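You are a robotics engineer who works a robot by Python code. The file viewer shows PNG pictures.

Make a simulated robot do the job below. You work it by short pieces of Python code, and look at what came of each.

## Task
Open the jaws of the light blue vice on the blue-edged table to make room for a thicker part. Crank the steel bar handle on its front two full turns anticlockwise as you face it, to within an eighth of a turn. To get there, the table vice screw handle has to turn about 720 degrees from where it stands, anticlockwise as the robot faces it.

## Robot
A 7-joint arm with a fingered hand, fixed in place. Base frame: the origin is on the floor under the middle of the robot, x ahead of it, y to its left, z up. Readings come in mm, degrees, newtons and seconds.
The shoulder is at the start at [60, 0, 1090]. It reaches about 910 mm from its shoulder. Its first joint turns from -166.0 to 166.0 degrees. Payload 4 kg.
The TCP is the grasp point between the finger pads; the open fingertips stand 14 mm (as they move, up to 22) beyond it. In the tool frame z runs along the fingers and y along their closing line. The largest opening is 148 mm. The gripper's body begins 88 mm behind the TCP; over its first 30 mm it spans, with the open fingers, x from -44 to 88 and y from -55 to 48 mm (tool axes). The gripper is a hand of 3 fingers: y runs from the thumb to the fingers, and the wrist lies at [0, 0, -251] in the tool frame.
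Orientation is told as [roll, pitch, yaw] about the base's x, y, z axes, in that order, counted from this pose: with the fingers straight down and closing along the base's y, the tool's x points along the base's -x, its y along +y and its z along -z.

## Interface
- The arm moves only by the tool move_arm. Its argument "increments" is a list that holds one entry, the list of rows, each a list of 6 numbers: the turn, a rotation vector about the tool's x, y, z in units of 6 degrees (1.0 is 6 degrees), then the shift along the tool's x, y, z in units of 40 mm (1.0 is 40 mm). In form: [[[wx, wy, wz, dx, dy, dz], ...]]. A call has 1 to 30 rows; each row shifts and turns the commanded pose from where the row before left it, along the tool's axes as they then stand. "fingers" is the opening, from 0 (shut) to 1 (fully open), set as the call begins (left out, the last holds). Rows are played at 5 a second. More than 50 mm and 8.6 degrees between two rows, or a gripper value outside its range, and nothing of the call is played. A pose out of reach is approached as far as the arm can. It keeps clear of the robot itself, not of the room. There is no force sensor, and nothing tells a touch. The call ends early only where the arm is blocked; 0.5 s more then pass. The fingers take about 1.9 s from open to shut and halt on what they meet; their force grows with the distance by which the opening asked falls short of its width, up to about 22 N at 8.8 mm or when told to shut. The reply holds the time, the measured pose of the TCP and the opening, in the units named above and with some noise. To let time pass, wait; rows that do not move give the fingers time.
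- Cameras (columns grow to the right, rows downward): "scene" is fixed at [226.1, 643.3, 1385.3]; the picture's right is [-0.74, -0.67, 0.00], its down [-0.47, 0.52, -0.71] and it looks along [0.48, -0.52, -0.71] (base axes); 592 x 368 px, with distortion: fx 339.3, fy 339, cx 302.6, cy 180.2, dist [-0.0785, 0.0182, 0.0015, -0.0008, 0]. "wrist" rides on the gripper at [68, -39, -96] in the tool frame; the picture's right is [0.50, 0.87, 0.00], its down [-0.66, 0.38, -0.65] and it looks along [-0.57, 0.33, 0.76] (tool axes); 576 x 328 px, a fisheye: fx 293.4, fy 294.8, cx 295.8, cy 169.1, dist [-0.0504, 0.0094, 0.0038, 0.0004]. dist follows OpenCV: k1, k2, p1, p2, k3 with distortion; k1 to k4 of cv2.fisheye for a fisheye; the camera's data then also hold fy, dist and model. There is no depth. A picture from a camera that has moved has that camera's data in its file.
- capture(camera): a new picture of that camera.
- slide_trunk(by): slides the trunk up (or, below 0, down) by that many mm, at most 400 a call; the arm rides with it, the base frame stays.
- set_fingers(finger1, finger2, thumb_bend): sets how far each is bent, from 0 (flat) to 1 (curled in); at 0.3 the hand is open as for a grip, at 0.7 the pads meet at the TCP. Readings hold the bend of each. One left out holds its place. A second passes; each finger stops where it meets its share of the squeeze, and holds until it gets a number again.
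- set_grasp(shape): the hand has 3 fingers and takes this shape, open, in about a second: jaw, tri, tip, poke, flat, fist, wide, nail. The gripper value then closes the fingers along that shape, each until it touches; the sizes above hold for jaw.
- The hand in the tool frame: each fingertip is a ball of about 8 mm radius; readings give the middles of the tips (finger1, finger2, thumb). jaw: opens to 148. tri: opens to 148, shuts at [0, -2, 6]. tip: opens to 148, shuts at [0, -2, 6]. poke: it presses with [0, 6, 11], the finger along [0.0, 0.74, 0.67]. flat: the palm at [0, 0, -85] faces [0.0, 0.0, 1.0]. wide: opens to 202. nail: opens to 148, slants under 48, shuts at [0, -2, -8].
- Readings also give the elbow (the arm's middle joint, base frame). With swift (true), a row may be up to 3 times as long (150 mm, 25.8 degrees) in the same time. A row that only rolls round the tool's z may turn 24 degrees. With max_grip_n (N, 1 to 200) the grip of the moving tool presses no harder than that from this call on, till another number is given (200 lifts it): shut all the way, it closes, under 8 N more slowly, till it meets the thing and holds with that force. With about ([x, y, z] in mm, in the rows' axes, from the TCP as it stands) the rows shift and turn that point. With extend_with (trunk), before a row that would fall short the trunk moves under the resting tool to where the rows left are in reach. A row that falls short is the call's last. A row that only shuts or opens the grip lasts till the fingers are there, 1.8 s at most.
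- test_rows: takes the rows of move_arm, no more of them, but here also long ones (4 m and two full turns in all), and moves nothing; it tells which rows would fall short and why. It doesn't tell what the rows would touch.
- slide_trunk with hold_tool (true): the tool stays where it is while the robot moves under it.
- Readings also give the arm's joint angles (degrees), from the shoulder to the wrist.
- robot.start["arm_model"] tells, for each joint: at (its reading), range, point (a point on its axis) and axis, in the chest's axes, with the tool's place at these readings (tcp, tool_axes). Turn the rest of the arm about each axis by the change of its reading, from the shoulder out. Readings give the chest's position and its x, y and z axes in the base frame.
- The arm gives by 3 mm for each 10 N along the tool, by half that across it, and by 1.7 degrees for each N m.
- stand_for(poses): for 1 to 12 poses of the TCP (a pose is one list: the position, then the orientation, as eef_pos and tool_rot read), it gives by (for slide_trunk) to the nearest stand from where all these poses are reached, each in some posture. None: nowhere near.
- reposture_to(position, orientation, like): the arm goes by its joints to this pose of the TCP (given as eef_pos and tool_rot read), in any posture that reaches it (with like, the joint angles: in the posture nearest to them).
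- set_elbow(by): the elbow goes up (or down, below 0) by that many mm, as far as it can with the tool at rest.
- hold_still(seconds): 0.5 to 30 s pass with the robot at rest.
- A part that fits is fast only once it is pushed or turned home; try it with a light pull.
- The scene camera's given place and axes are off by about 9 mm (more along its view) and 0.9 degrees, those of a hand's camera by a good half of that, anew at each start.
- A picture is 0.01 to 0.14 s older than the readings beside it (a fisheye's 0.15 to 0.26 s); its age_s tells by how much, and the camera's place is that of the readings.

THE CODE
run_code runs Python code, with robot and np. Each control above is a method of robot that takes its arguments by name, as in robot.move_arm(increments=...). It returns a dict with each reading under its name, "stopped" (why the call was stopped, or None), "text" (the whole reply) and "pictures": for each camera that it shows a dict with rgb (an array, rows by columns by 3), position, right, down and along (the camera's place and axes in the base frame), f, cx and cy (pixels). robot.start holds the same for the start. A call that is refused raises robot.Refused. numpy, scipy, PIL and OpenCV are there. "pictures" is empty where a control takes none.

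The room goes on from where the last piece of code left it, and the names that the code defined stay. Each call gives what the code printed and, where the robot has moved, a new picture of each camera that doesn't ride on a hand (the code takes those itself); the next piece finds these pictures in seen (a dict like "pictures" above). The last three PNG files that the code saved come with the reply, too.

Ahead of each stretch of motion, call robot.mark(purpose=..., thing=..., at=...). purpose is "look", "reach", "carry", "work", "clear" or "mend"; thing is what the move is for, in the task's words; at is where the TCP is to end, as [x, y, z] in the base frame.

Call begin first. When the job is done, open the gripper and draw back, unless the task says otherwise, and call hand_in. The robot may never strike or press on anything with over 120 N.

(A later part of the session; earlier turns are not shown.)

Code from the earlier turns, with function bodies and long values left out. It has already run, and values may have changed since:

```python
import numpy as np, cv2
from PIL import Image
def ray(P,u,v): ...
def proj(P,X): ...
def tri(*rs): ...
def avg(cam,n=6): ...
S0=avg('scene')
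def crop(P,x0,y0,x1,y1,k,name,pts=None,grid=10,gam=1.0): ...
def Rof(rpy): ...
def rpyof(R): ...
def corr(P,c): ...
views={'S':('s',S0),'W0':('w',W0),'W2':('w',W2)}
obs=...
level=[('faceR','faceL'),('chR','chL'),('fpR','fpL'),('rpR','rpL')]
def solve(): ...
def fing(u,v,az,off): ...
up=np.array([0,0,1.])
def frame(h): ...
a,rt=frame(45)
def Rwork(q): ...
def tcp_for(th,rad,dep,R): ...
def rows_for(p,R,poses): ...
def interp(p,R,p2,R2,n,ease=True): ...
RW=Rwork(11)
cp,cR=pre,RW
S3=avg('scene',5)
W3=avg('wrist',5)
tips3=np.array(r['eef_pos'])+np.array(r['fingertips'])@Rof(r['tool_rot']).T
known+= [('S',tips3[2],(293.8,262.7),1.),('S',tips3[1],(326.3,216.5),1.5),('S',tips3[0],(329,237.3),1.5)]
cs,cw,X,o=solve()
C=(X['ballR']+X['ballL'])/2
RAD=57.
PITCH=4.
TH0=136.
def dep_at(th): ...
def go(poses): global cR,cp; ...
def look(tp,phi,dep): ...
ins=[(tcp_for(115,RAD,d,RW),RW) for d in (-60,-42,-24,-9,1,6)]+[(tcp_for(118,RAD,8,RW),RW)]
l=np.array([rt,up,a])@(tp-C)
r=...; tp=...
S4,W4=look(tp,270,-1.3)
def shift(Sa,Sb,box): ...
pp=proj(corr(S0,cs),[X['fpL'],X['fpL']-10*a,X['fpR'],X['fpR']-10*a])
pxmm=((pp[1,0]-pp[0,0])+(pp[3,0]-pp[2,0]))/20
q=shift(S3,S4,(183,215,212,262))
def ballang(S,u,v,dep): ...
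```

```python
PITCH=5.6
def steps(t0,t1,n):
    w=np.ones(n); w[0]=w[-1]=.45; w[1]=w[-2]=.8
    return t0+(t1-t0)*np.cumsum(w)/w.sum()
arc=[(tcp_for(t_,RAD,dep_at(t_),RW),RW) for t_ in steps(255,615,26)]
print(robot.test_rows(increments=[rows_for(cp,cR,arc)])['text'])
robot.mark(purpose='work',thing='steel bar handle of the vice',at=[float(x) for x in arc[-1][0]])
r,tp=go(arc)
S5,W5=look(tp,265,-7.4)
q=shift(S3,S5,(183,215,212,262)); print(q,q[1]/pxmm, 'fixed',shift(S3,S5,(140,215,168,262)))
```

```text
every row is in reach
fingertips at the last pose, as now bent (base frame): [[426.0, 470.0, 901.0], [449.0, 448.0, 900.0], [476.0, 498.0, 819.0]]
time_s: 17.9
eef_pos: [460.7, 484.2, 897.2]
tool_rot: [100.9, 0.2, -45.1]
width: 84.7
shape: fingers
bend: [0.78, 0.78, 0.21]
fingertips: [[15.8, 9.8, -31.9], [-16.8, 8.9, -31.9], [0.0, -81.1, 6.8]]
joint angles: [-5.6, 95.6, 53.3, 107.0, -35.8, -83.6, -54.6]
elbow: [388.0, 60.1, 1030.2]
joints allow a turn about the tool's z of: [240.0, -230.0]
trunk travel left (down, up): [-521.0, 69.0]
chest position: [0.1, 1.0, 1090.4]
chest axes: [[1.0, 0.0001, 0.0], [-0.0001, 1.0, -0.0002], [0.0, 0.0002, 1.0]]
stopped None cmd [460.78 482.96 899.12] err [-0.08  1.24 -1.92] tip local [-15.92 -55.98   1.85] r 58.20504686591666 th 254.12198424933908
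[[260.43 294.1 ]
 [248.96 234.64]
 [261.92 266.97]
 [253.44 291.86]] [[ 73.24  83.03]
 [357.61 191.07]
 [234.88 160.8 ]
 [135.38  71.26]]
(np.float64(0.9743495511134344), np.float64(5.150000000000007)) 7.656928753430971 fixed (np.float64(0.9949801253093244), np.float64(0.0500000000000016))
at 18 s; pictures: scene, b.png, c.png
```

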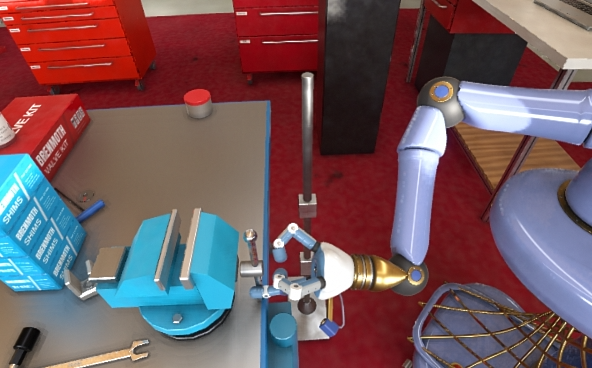

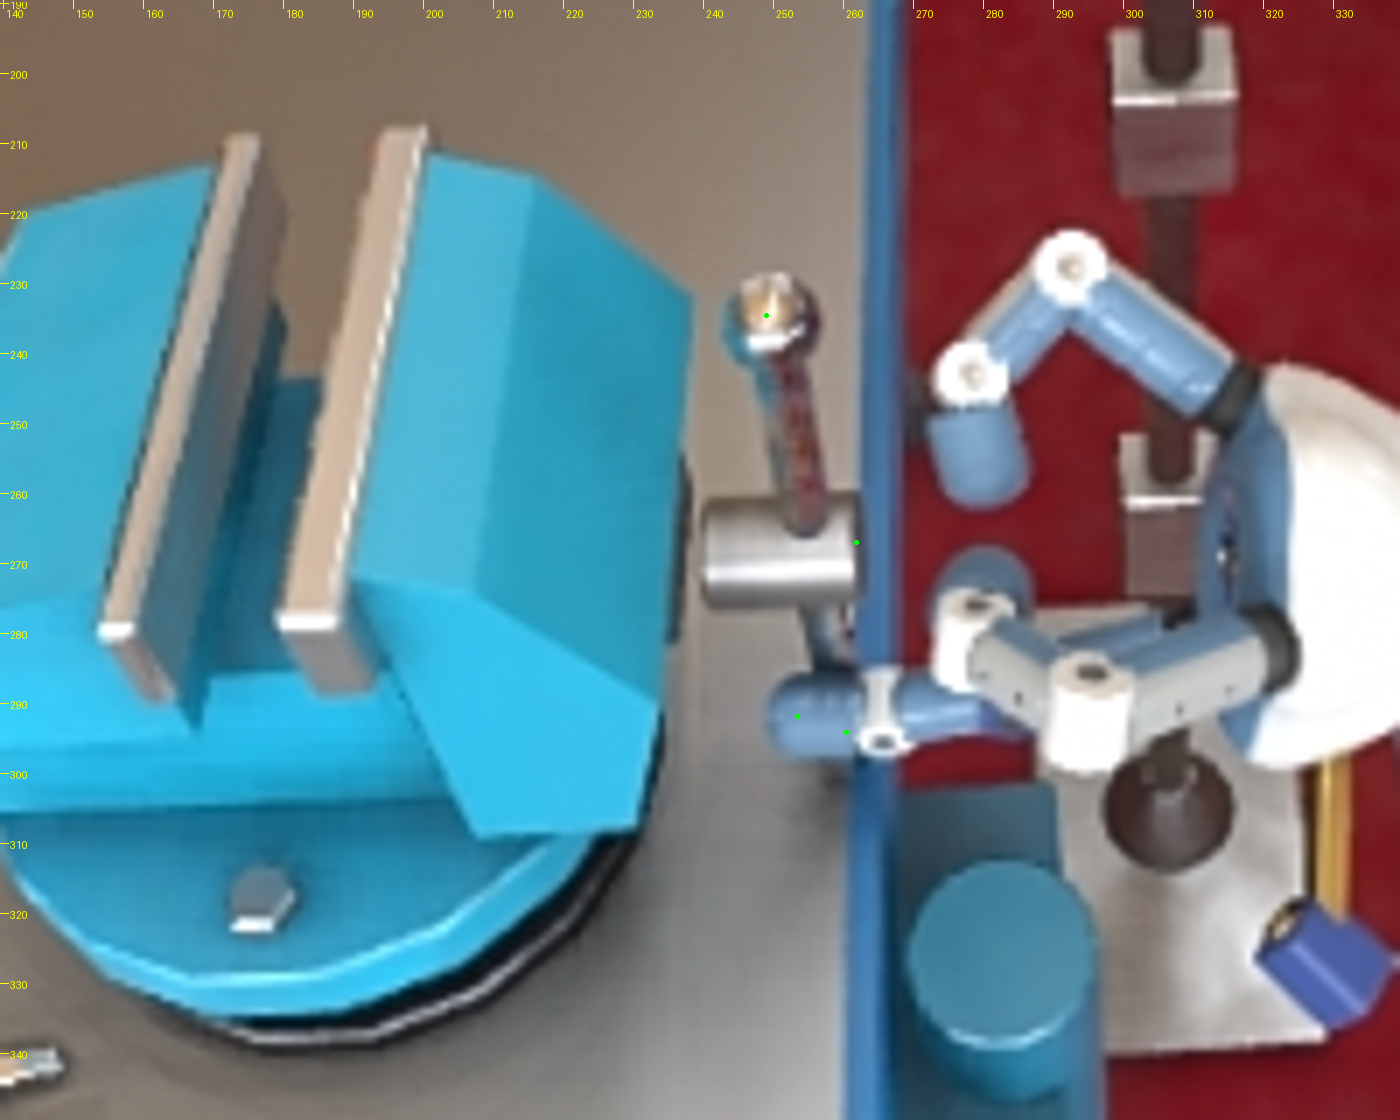

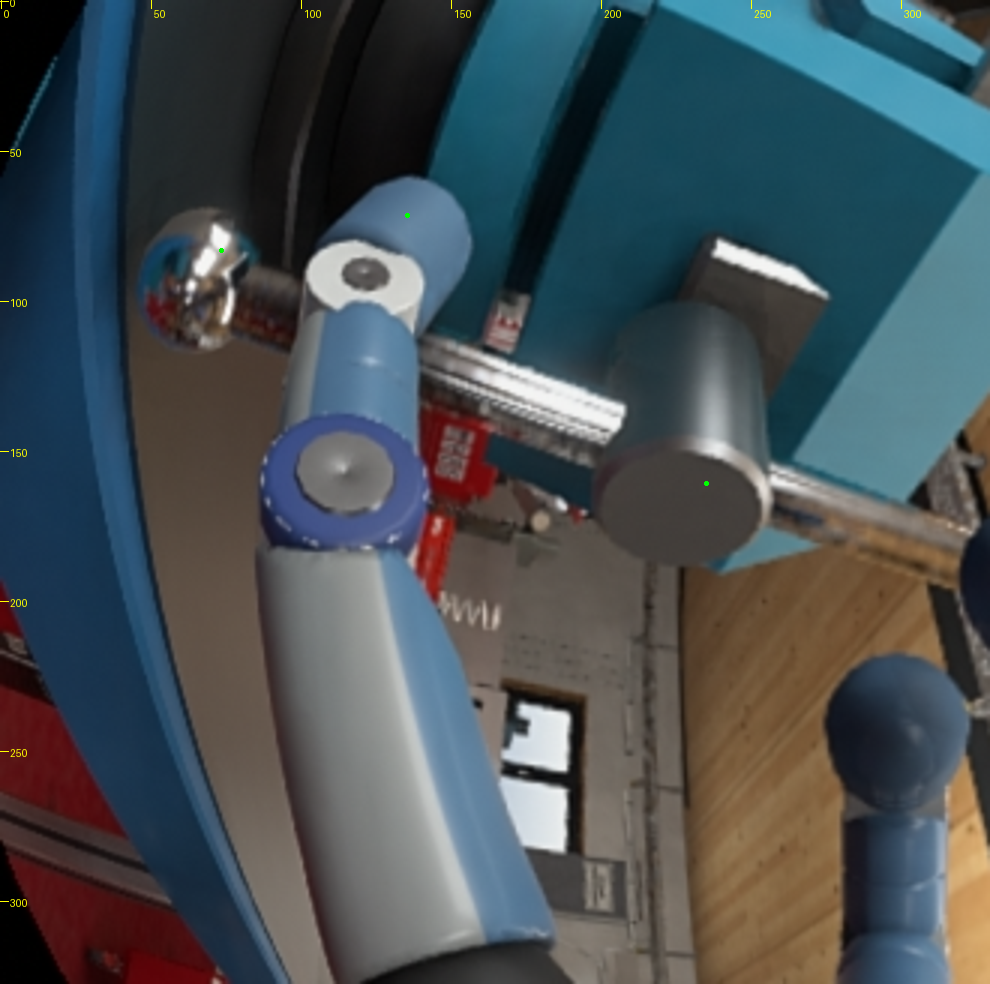

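```python
PITCH=5.8
arc=[(tcp_for(t_,RAD,dep_at(t_),RW),RW) for t_ in steps(615,856,18)]
robot.mark(purpose='work',thing='steel bar handle of the vice',at=[float(x) for x in arc[-1][0]])
r,tp=go(arc)
S6,W6=look(tp,149.8,-11.6)
q=shift(S3,S6,(183,215,212,262)); print(q,q[1]/pxmm, 'fixed',shift(S3,S6,(140,215,168,262)))
```

```text
time_s: 21.8
eef_pos: [439.8, 500.3, 992.4]
tool_rot: [100.9, 0.1, -45.1]
width: 84.9
shape: fingers
bend: [0.78, 0.78, 0.21]
fingertips: [[15.8, 9.8, -31.9], [-16.8, 8.9, -31.9], [0.0, -81.1, 6.8]]
joint angles: [-6.3, 85.0, 61.3, 116.3, -23.7, -85.3, -60.5]
elbow: [391.4, 66.3, 1094.7]
joints allow a turn about the tool's z of: [260.0, -220.0]
trunk travel left (down, up): [-521.0, 69.0]
chest position: [0.1, 1.0, 1089.8]
chest axes: [[1.0, 0.0, 0.0], [0.0, 1.0, -0.0002], [0.0, 0.0002, 1.0]]
stopped None cmd [439.29 498.58 993.78] err [ 0.51  1.72 -1.38] tip local [-41.95  39.22  -1.55] r 57.42551064268097 th 136.93007616562906
[[253.19 296.66]
 [261.21 244.96]
 [264.43 266.83]
 [247.46 278.86]] [[154.92  19.36]
 [ 16.71 197.42]
 [ 44.36 150.76]
 [135.22  73.47]]
(np.float64(0.9688234855302428), np.float64(7.800000000000008)) 11.596901801312924 fixed (np.float64(0.9917467452335575), np.float64(-0.04999999999999827))
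at 22 s; pictures: scene, b.png, c.png
```

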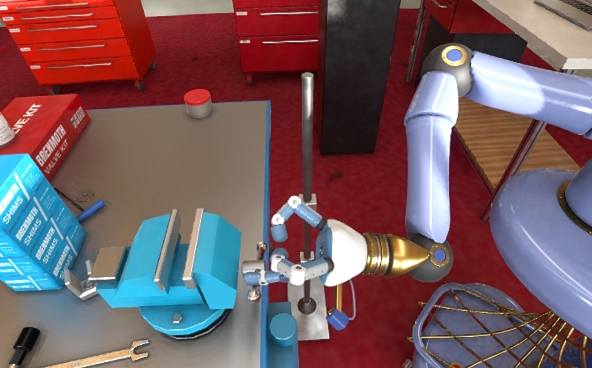

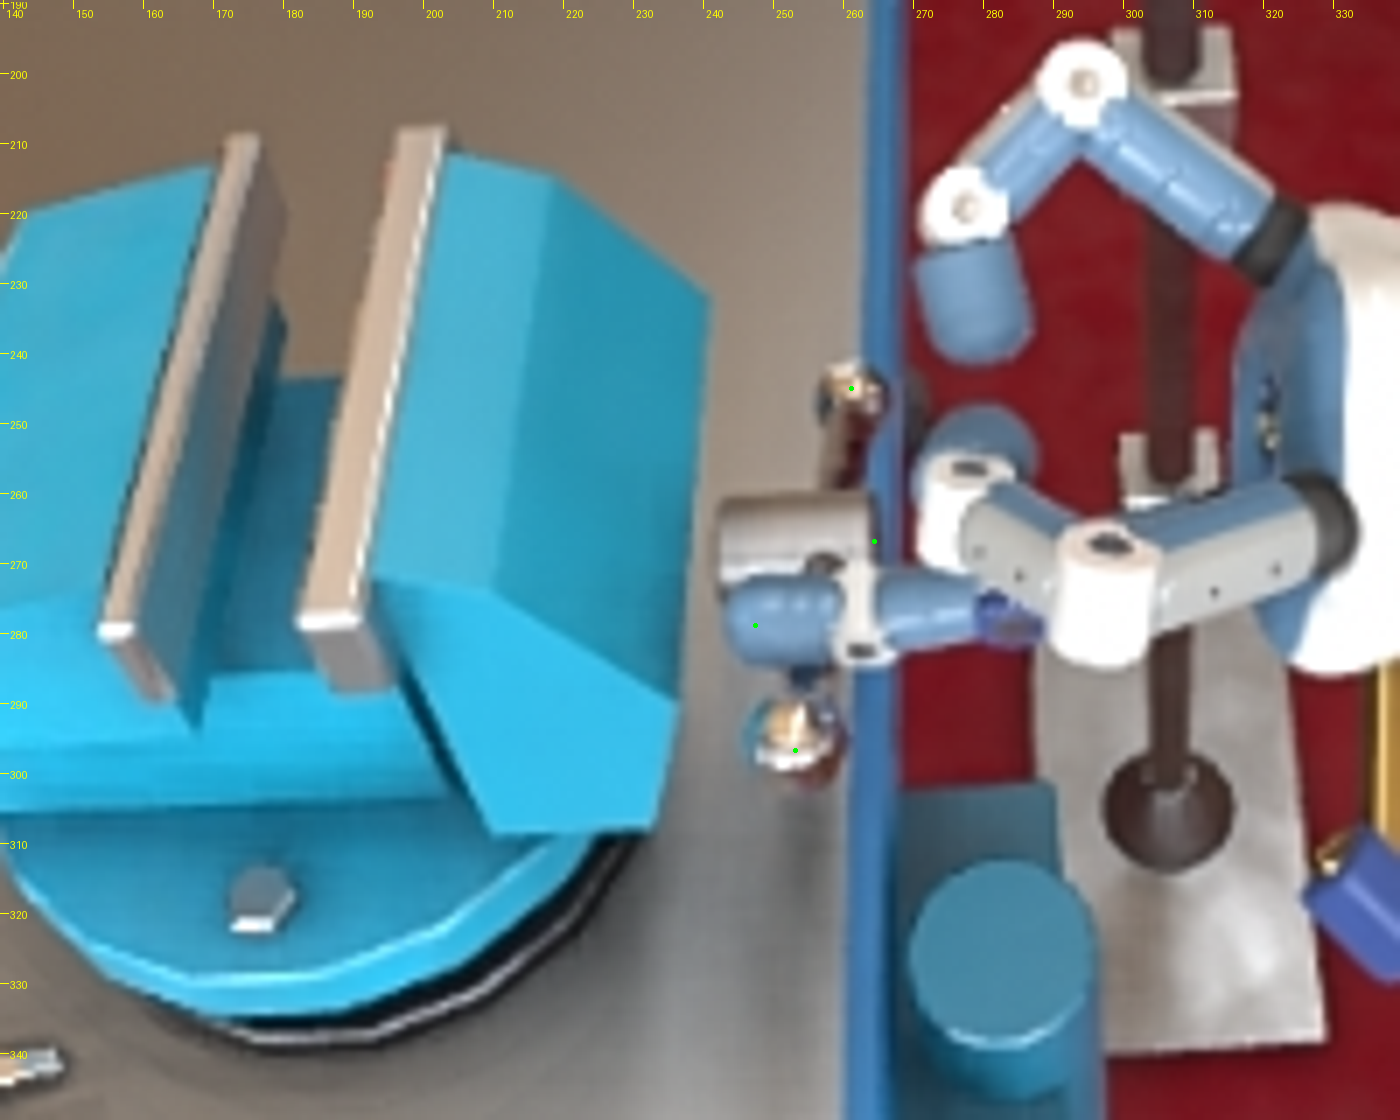

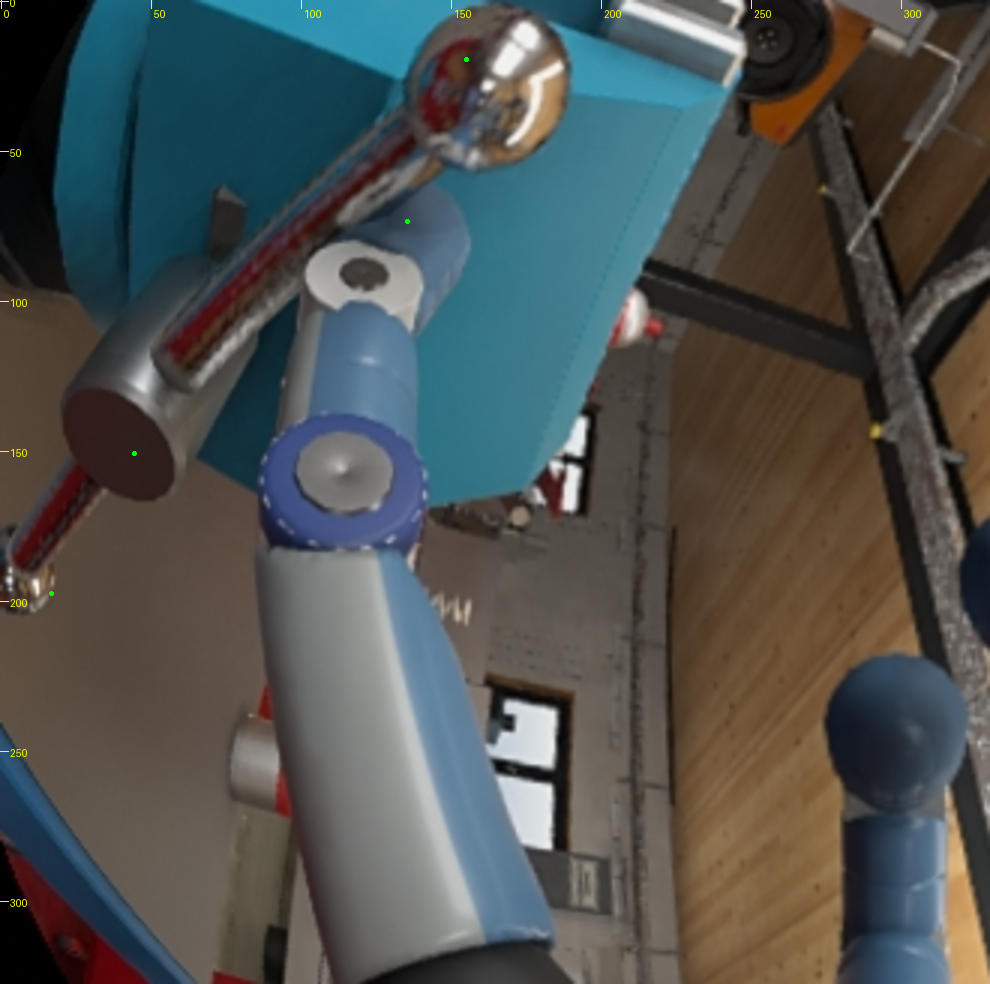

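```python
d0=dep_at(856)
out=[(tcp_for(129,RAD+1,d0-2,RW),RW),(tcp_for(124,RAD+3,d0-13,RW),RW)]
pe=tcp_for(115,RAD+35,-115,RW); Re=Rwork(0)
pe=pe
out+= [(tcp_for(122,RAD+5,d0-32,RW),RW)]
p3=out[-1][0]; pe=p3-85*a+25*up
for s_ in (.24,.5,.74,.92,1.): out.append((p3+s_*(pe-p3),Rwork(11-14*s_)))
t=robot.test_rows(increments=[rows_for(cp,cR,out)]); print(t['text'])
if 'every row is in reach' in t['text']:
    robot.mark(purpose='clear',thing='steel bar handle of the vice',at=[float(x) for x in pe])
    r,tp=go(out)
    if r['stopped'] is None:
        print(robot.set_grasp(shape='jaw')['text'])
S7=avg('scene',5)
q=shift(S3,S7,(183,215,212,262)); print(q,q[1]/pxmm, 'fixed',shift(S3,S7,(140,215,168,262)))
Image.fromarray(np.hstack([S0['rgb'][190:350,130:300],S7['rgb'][190:350,130:300]])).resize((1700,800),Image.BICUBIC).save('b.png')
Image.fromarray(np.vstack([S0['rgb'],S7['rgb']])).resize((1184,1472),Image.BICUBIC).save('c.png')
```

```text
every row is in reach
fingertips at the last pose, as now bent (base frame): [[329.0, 399.0, 1042.0], [352.0, 376.0, 1041.0], [364.0, 411.0, 949.0]]
time_s: 23.9
eef_pos: [362.9, 409.3, 1030.7]
tool_rot: [86.8, 0.1, -45.1]
width: 85.1
shape: fingers
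bend: [0.78, 0.78, 0.21]
fingertips: [[15.8, 9.8, -31.9], [-16.8, 8.9, -31.9], [0.0, -81.1, 6.8]]
joint angles: [4.4, 76.5, 73.2, 144.8, -1.3, -93.2, -69.0]
elbow: [393.2, 9.6, 1157.2]
joints allow a turn about the tool's z of: [280.0, -200.0]
trunk travel left (down, up): [-521.0, 69.0]
chest position: [0.2, 0.1, 1093.2]
chest axes: [[1.0, 0.0, -0.0002], [0.0, 1.0, -0.0002], [0.0002, 0.0002, 1.0]]
stopped None cmd [ 362.32  410.09 1031.76] err [ 0.58 -0.79 -1.06] tip local [ -32.02   74.51 -140.02] r 81.10179107466533 th 113.25430930053867
time_s: 24.8
eef_pos: [362.6, 409.2, 1030.8]
tool_rot: [86.9, 0.1, -45.1]
width: 140.8
shape: jaw
bend: [0.32, 0.32, 0.32]
fingertips: [[68.3, 40.2, 7.5], [-68.0, 39.7, 6.6], [-0.1, -81.7, 5.4]]
joint angles: [4.3, 76.5, 73.2, 144.8, -1.4, -93.3, -69.0]
elbow: [393.2, 9.6, 1157.2]
trunk travel left (down, up): [-521.0, 69.0]
chest position: [0.1, 0.0, 1093.2]
chest axes: [[1.0, 0.0, -0.0001], [0.0, 1.0, -0.0001], [0.0001, 0.0001, 1.0]]
(np.float64(0.9691405243154185), np.float64(7.800000000000008)) 11.596901801312924 fixed (np.float64(0.9952461156543889), np.float64(1.7763568394002505e-15))
at 25 s; pictures: scene, b.png, c.png
```

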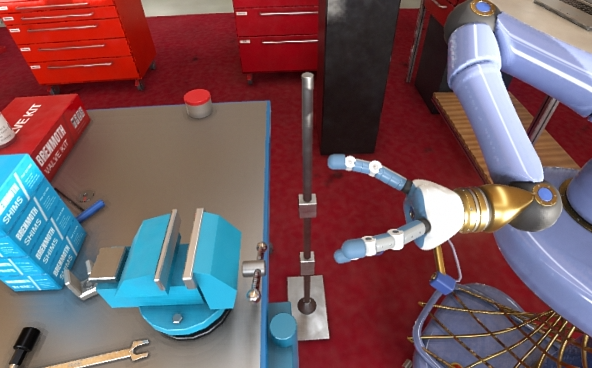

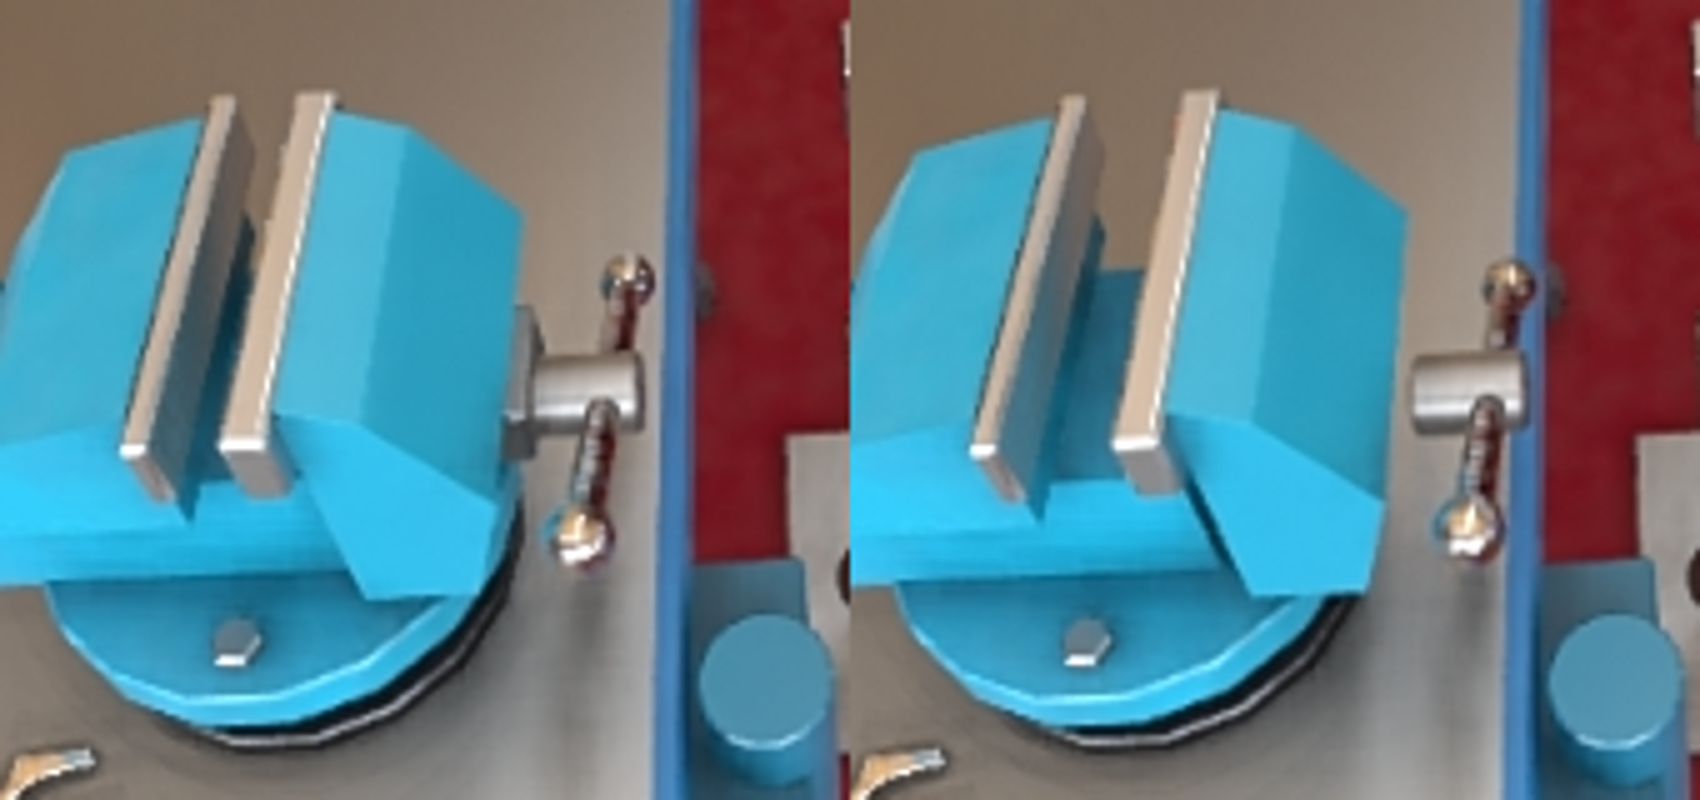

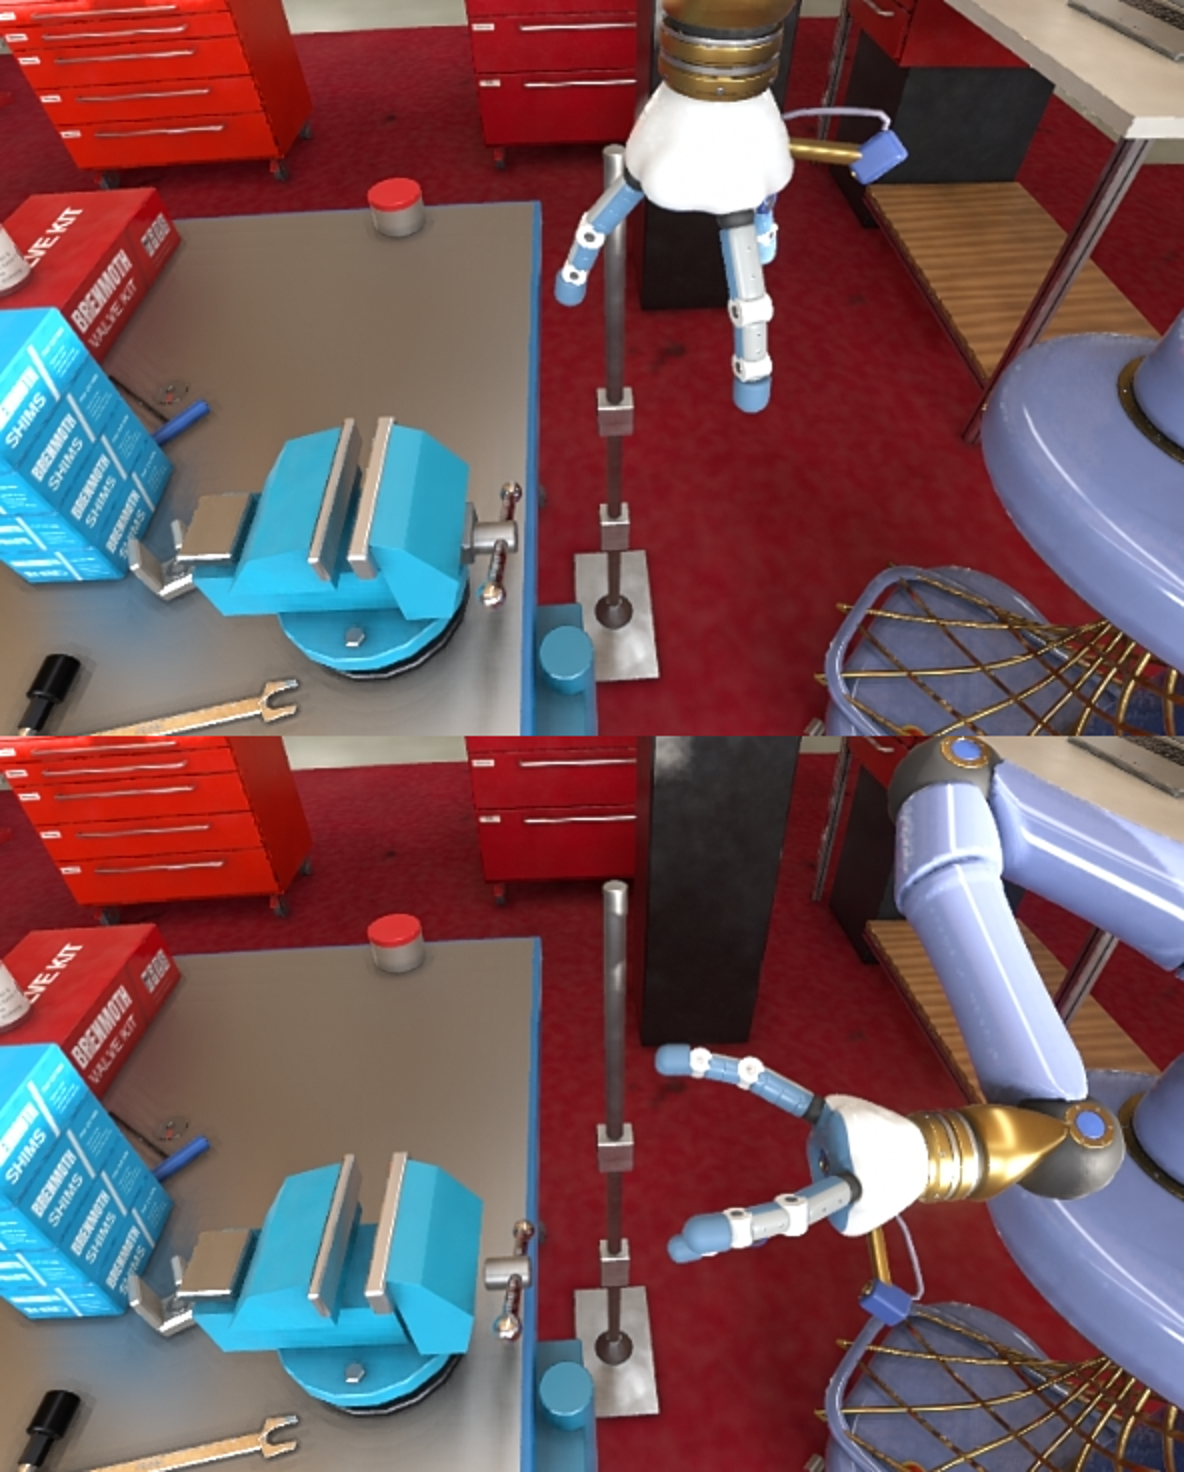

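Request:
hand_in()

```text
Handed in.
```

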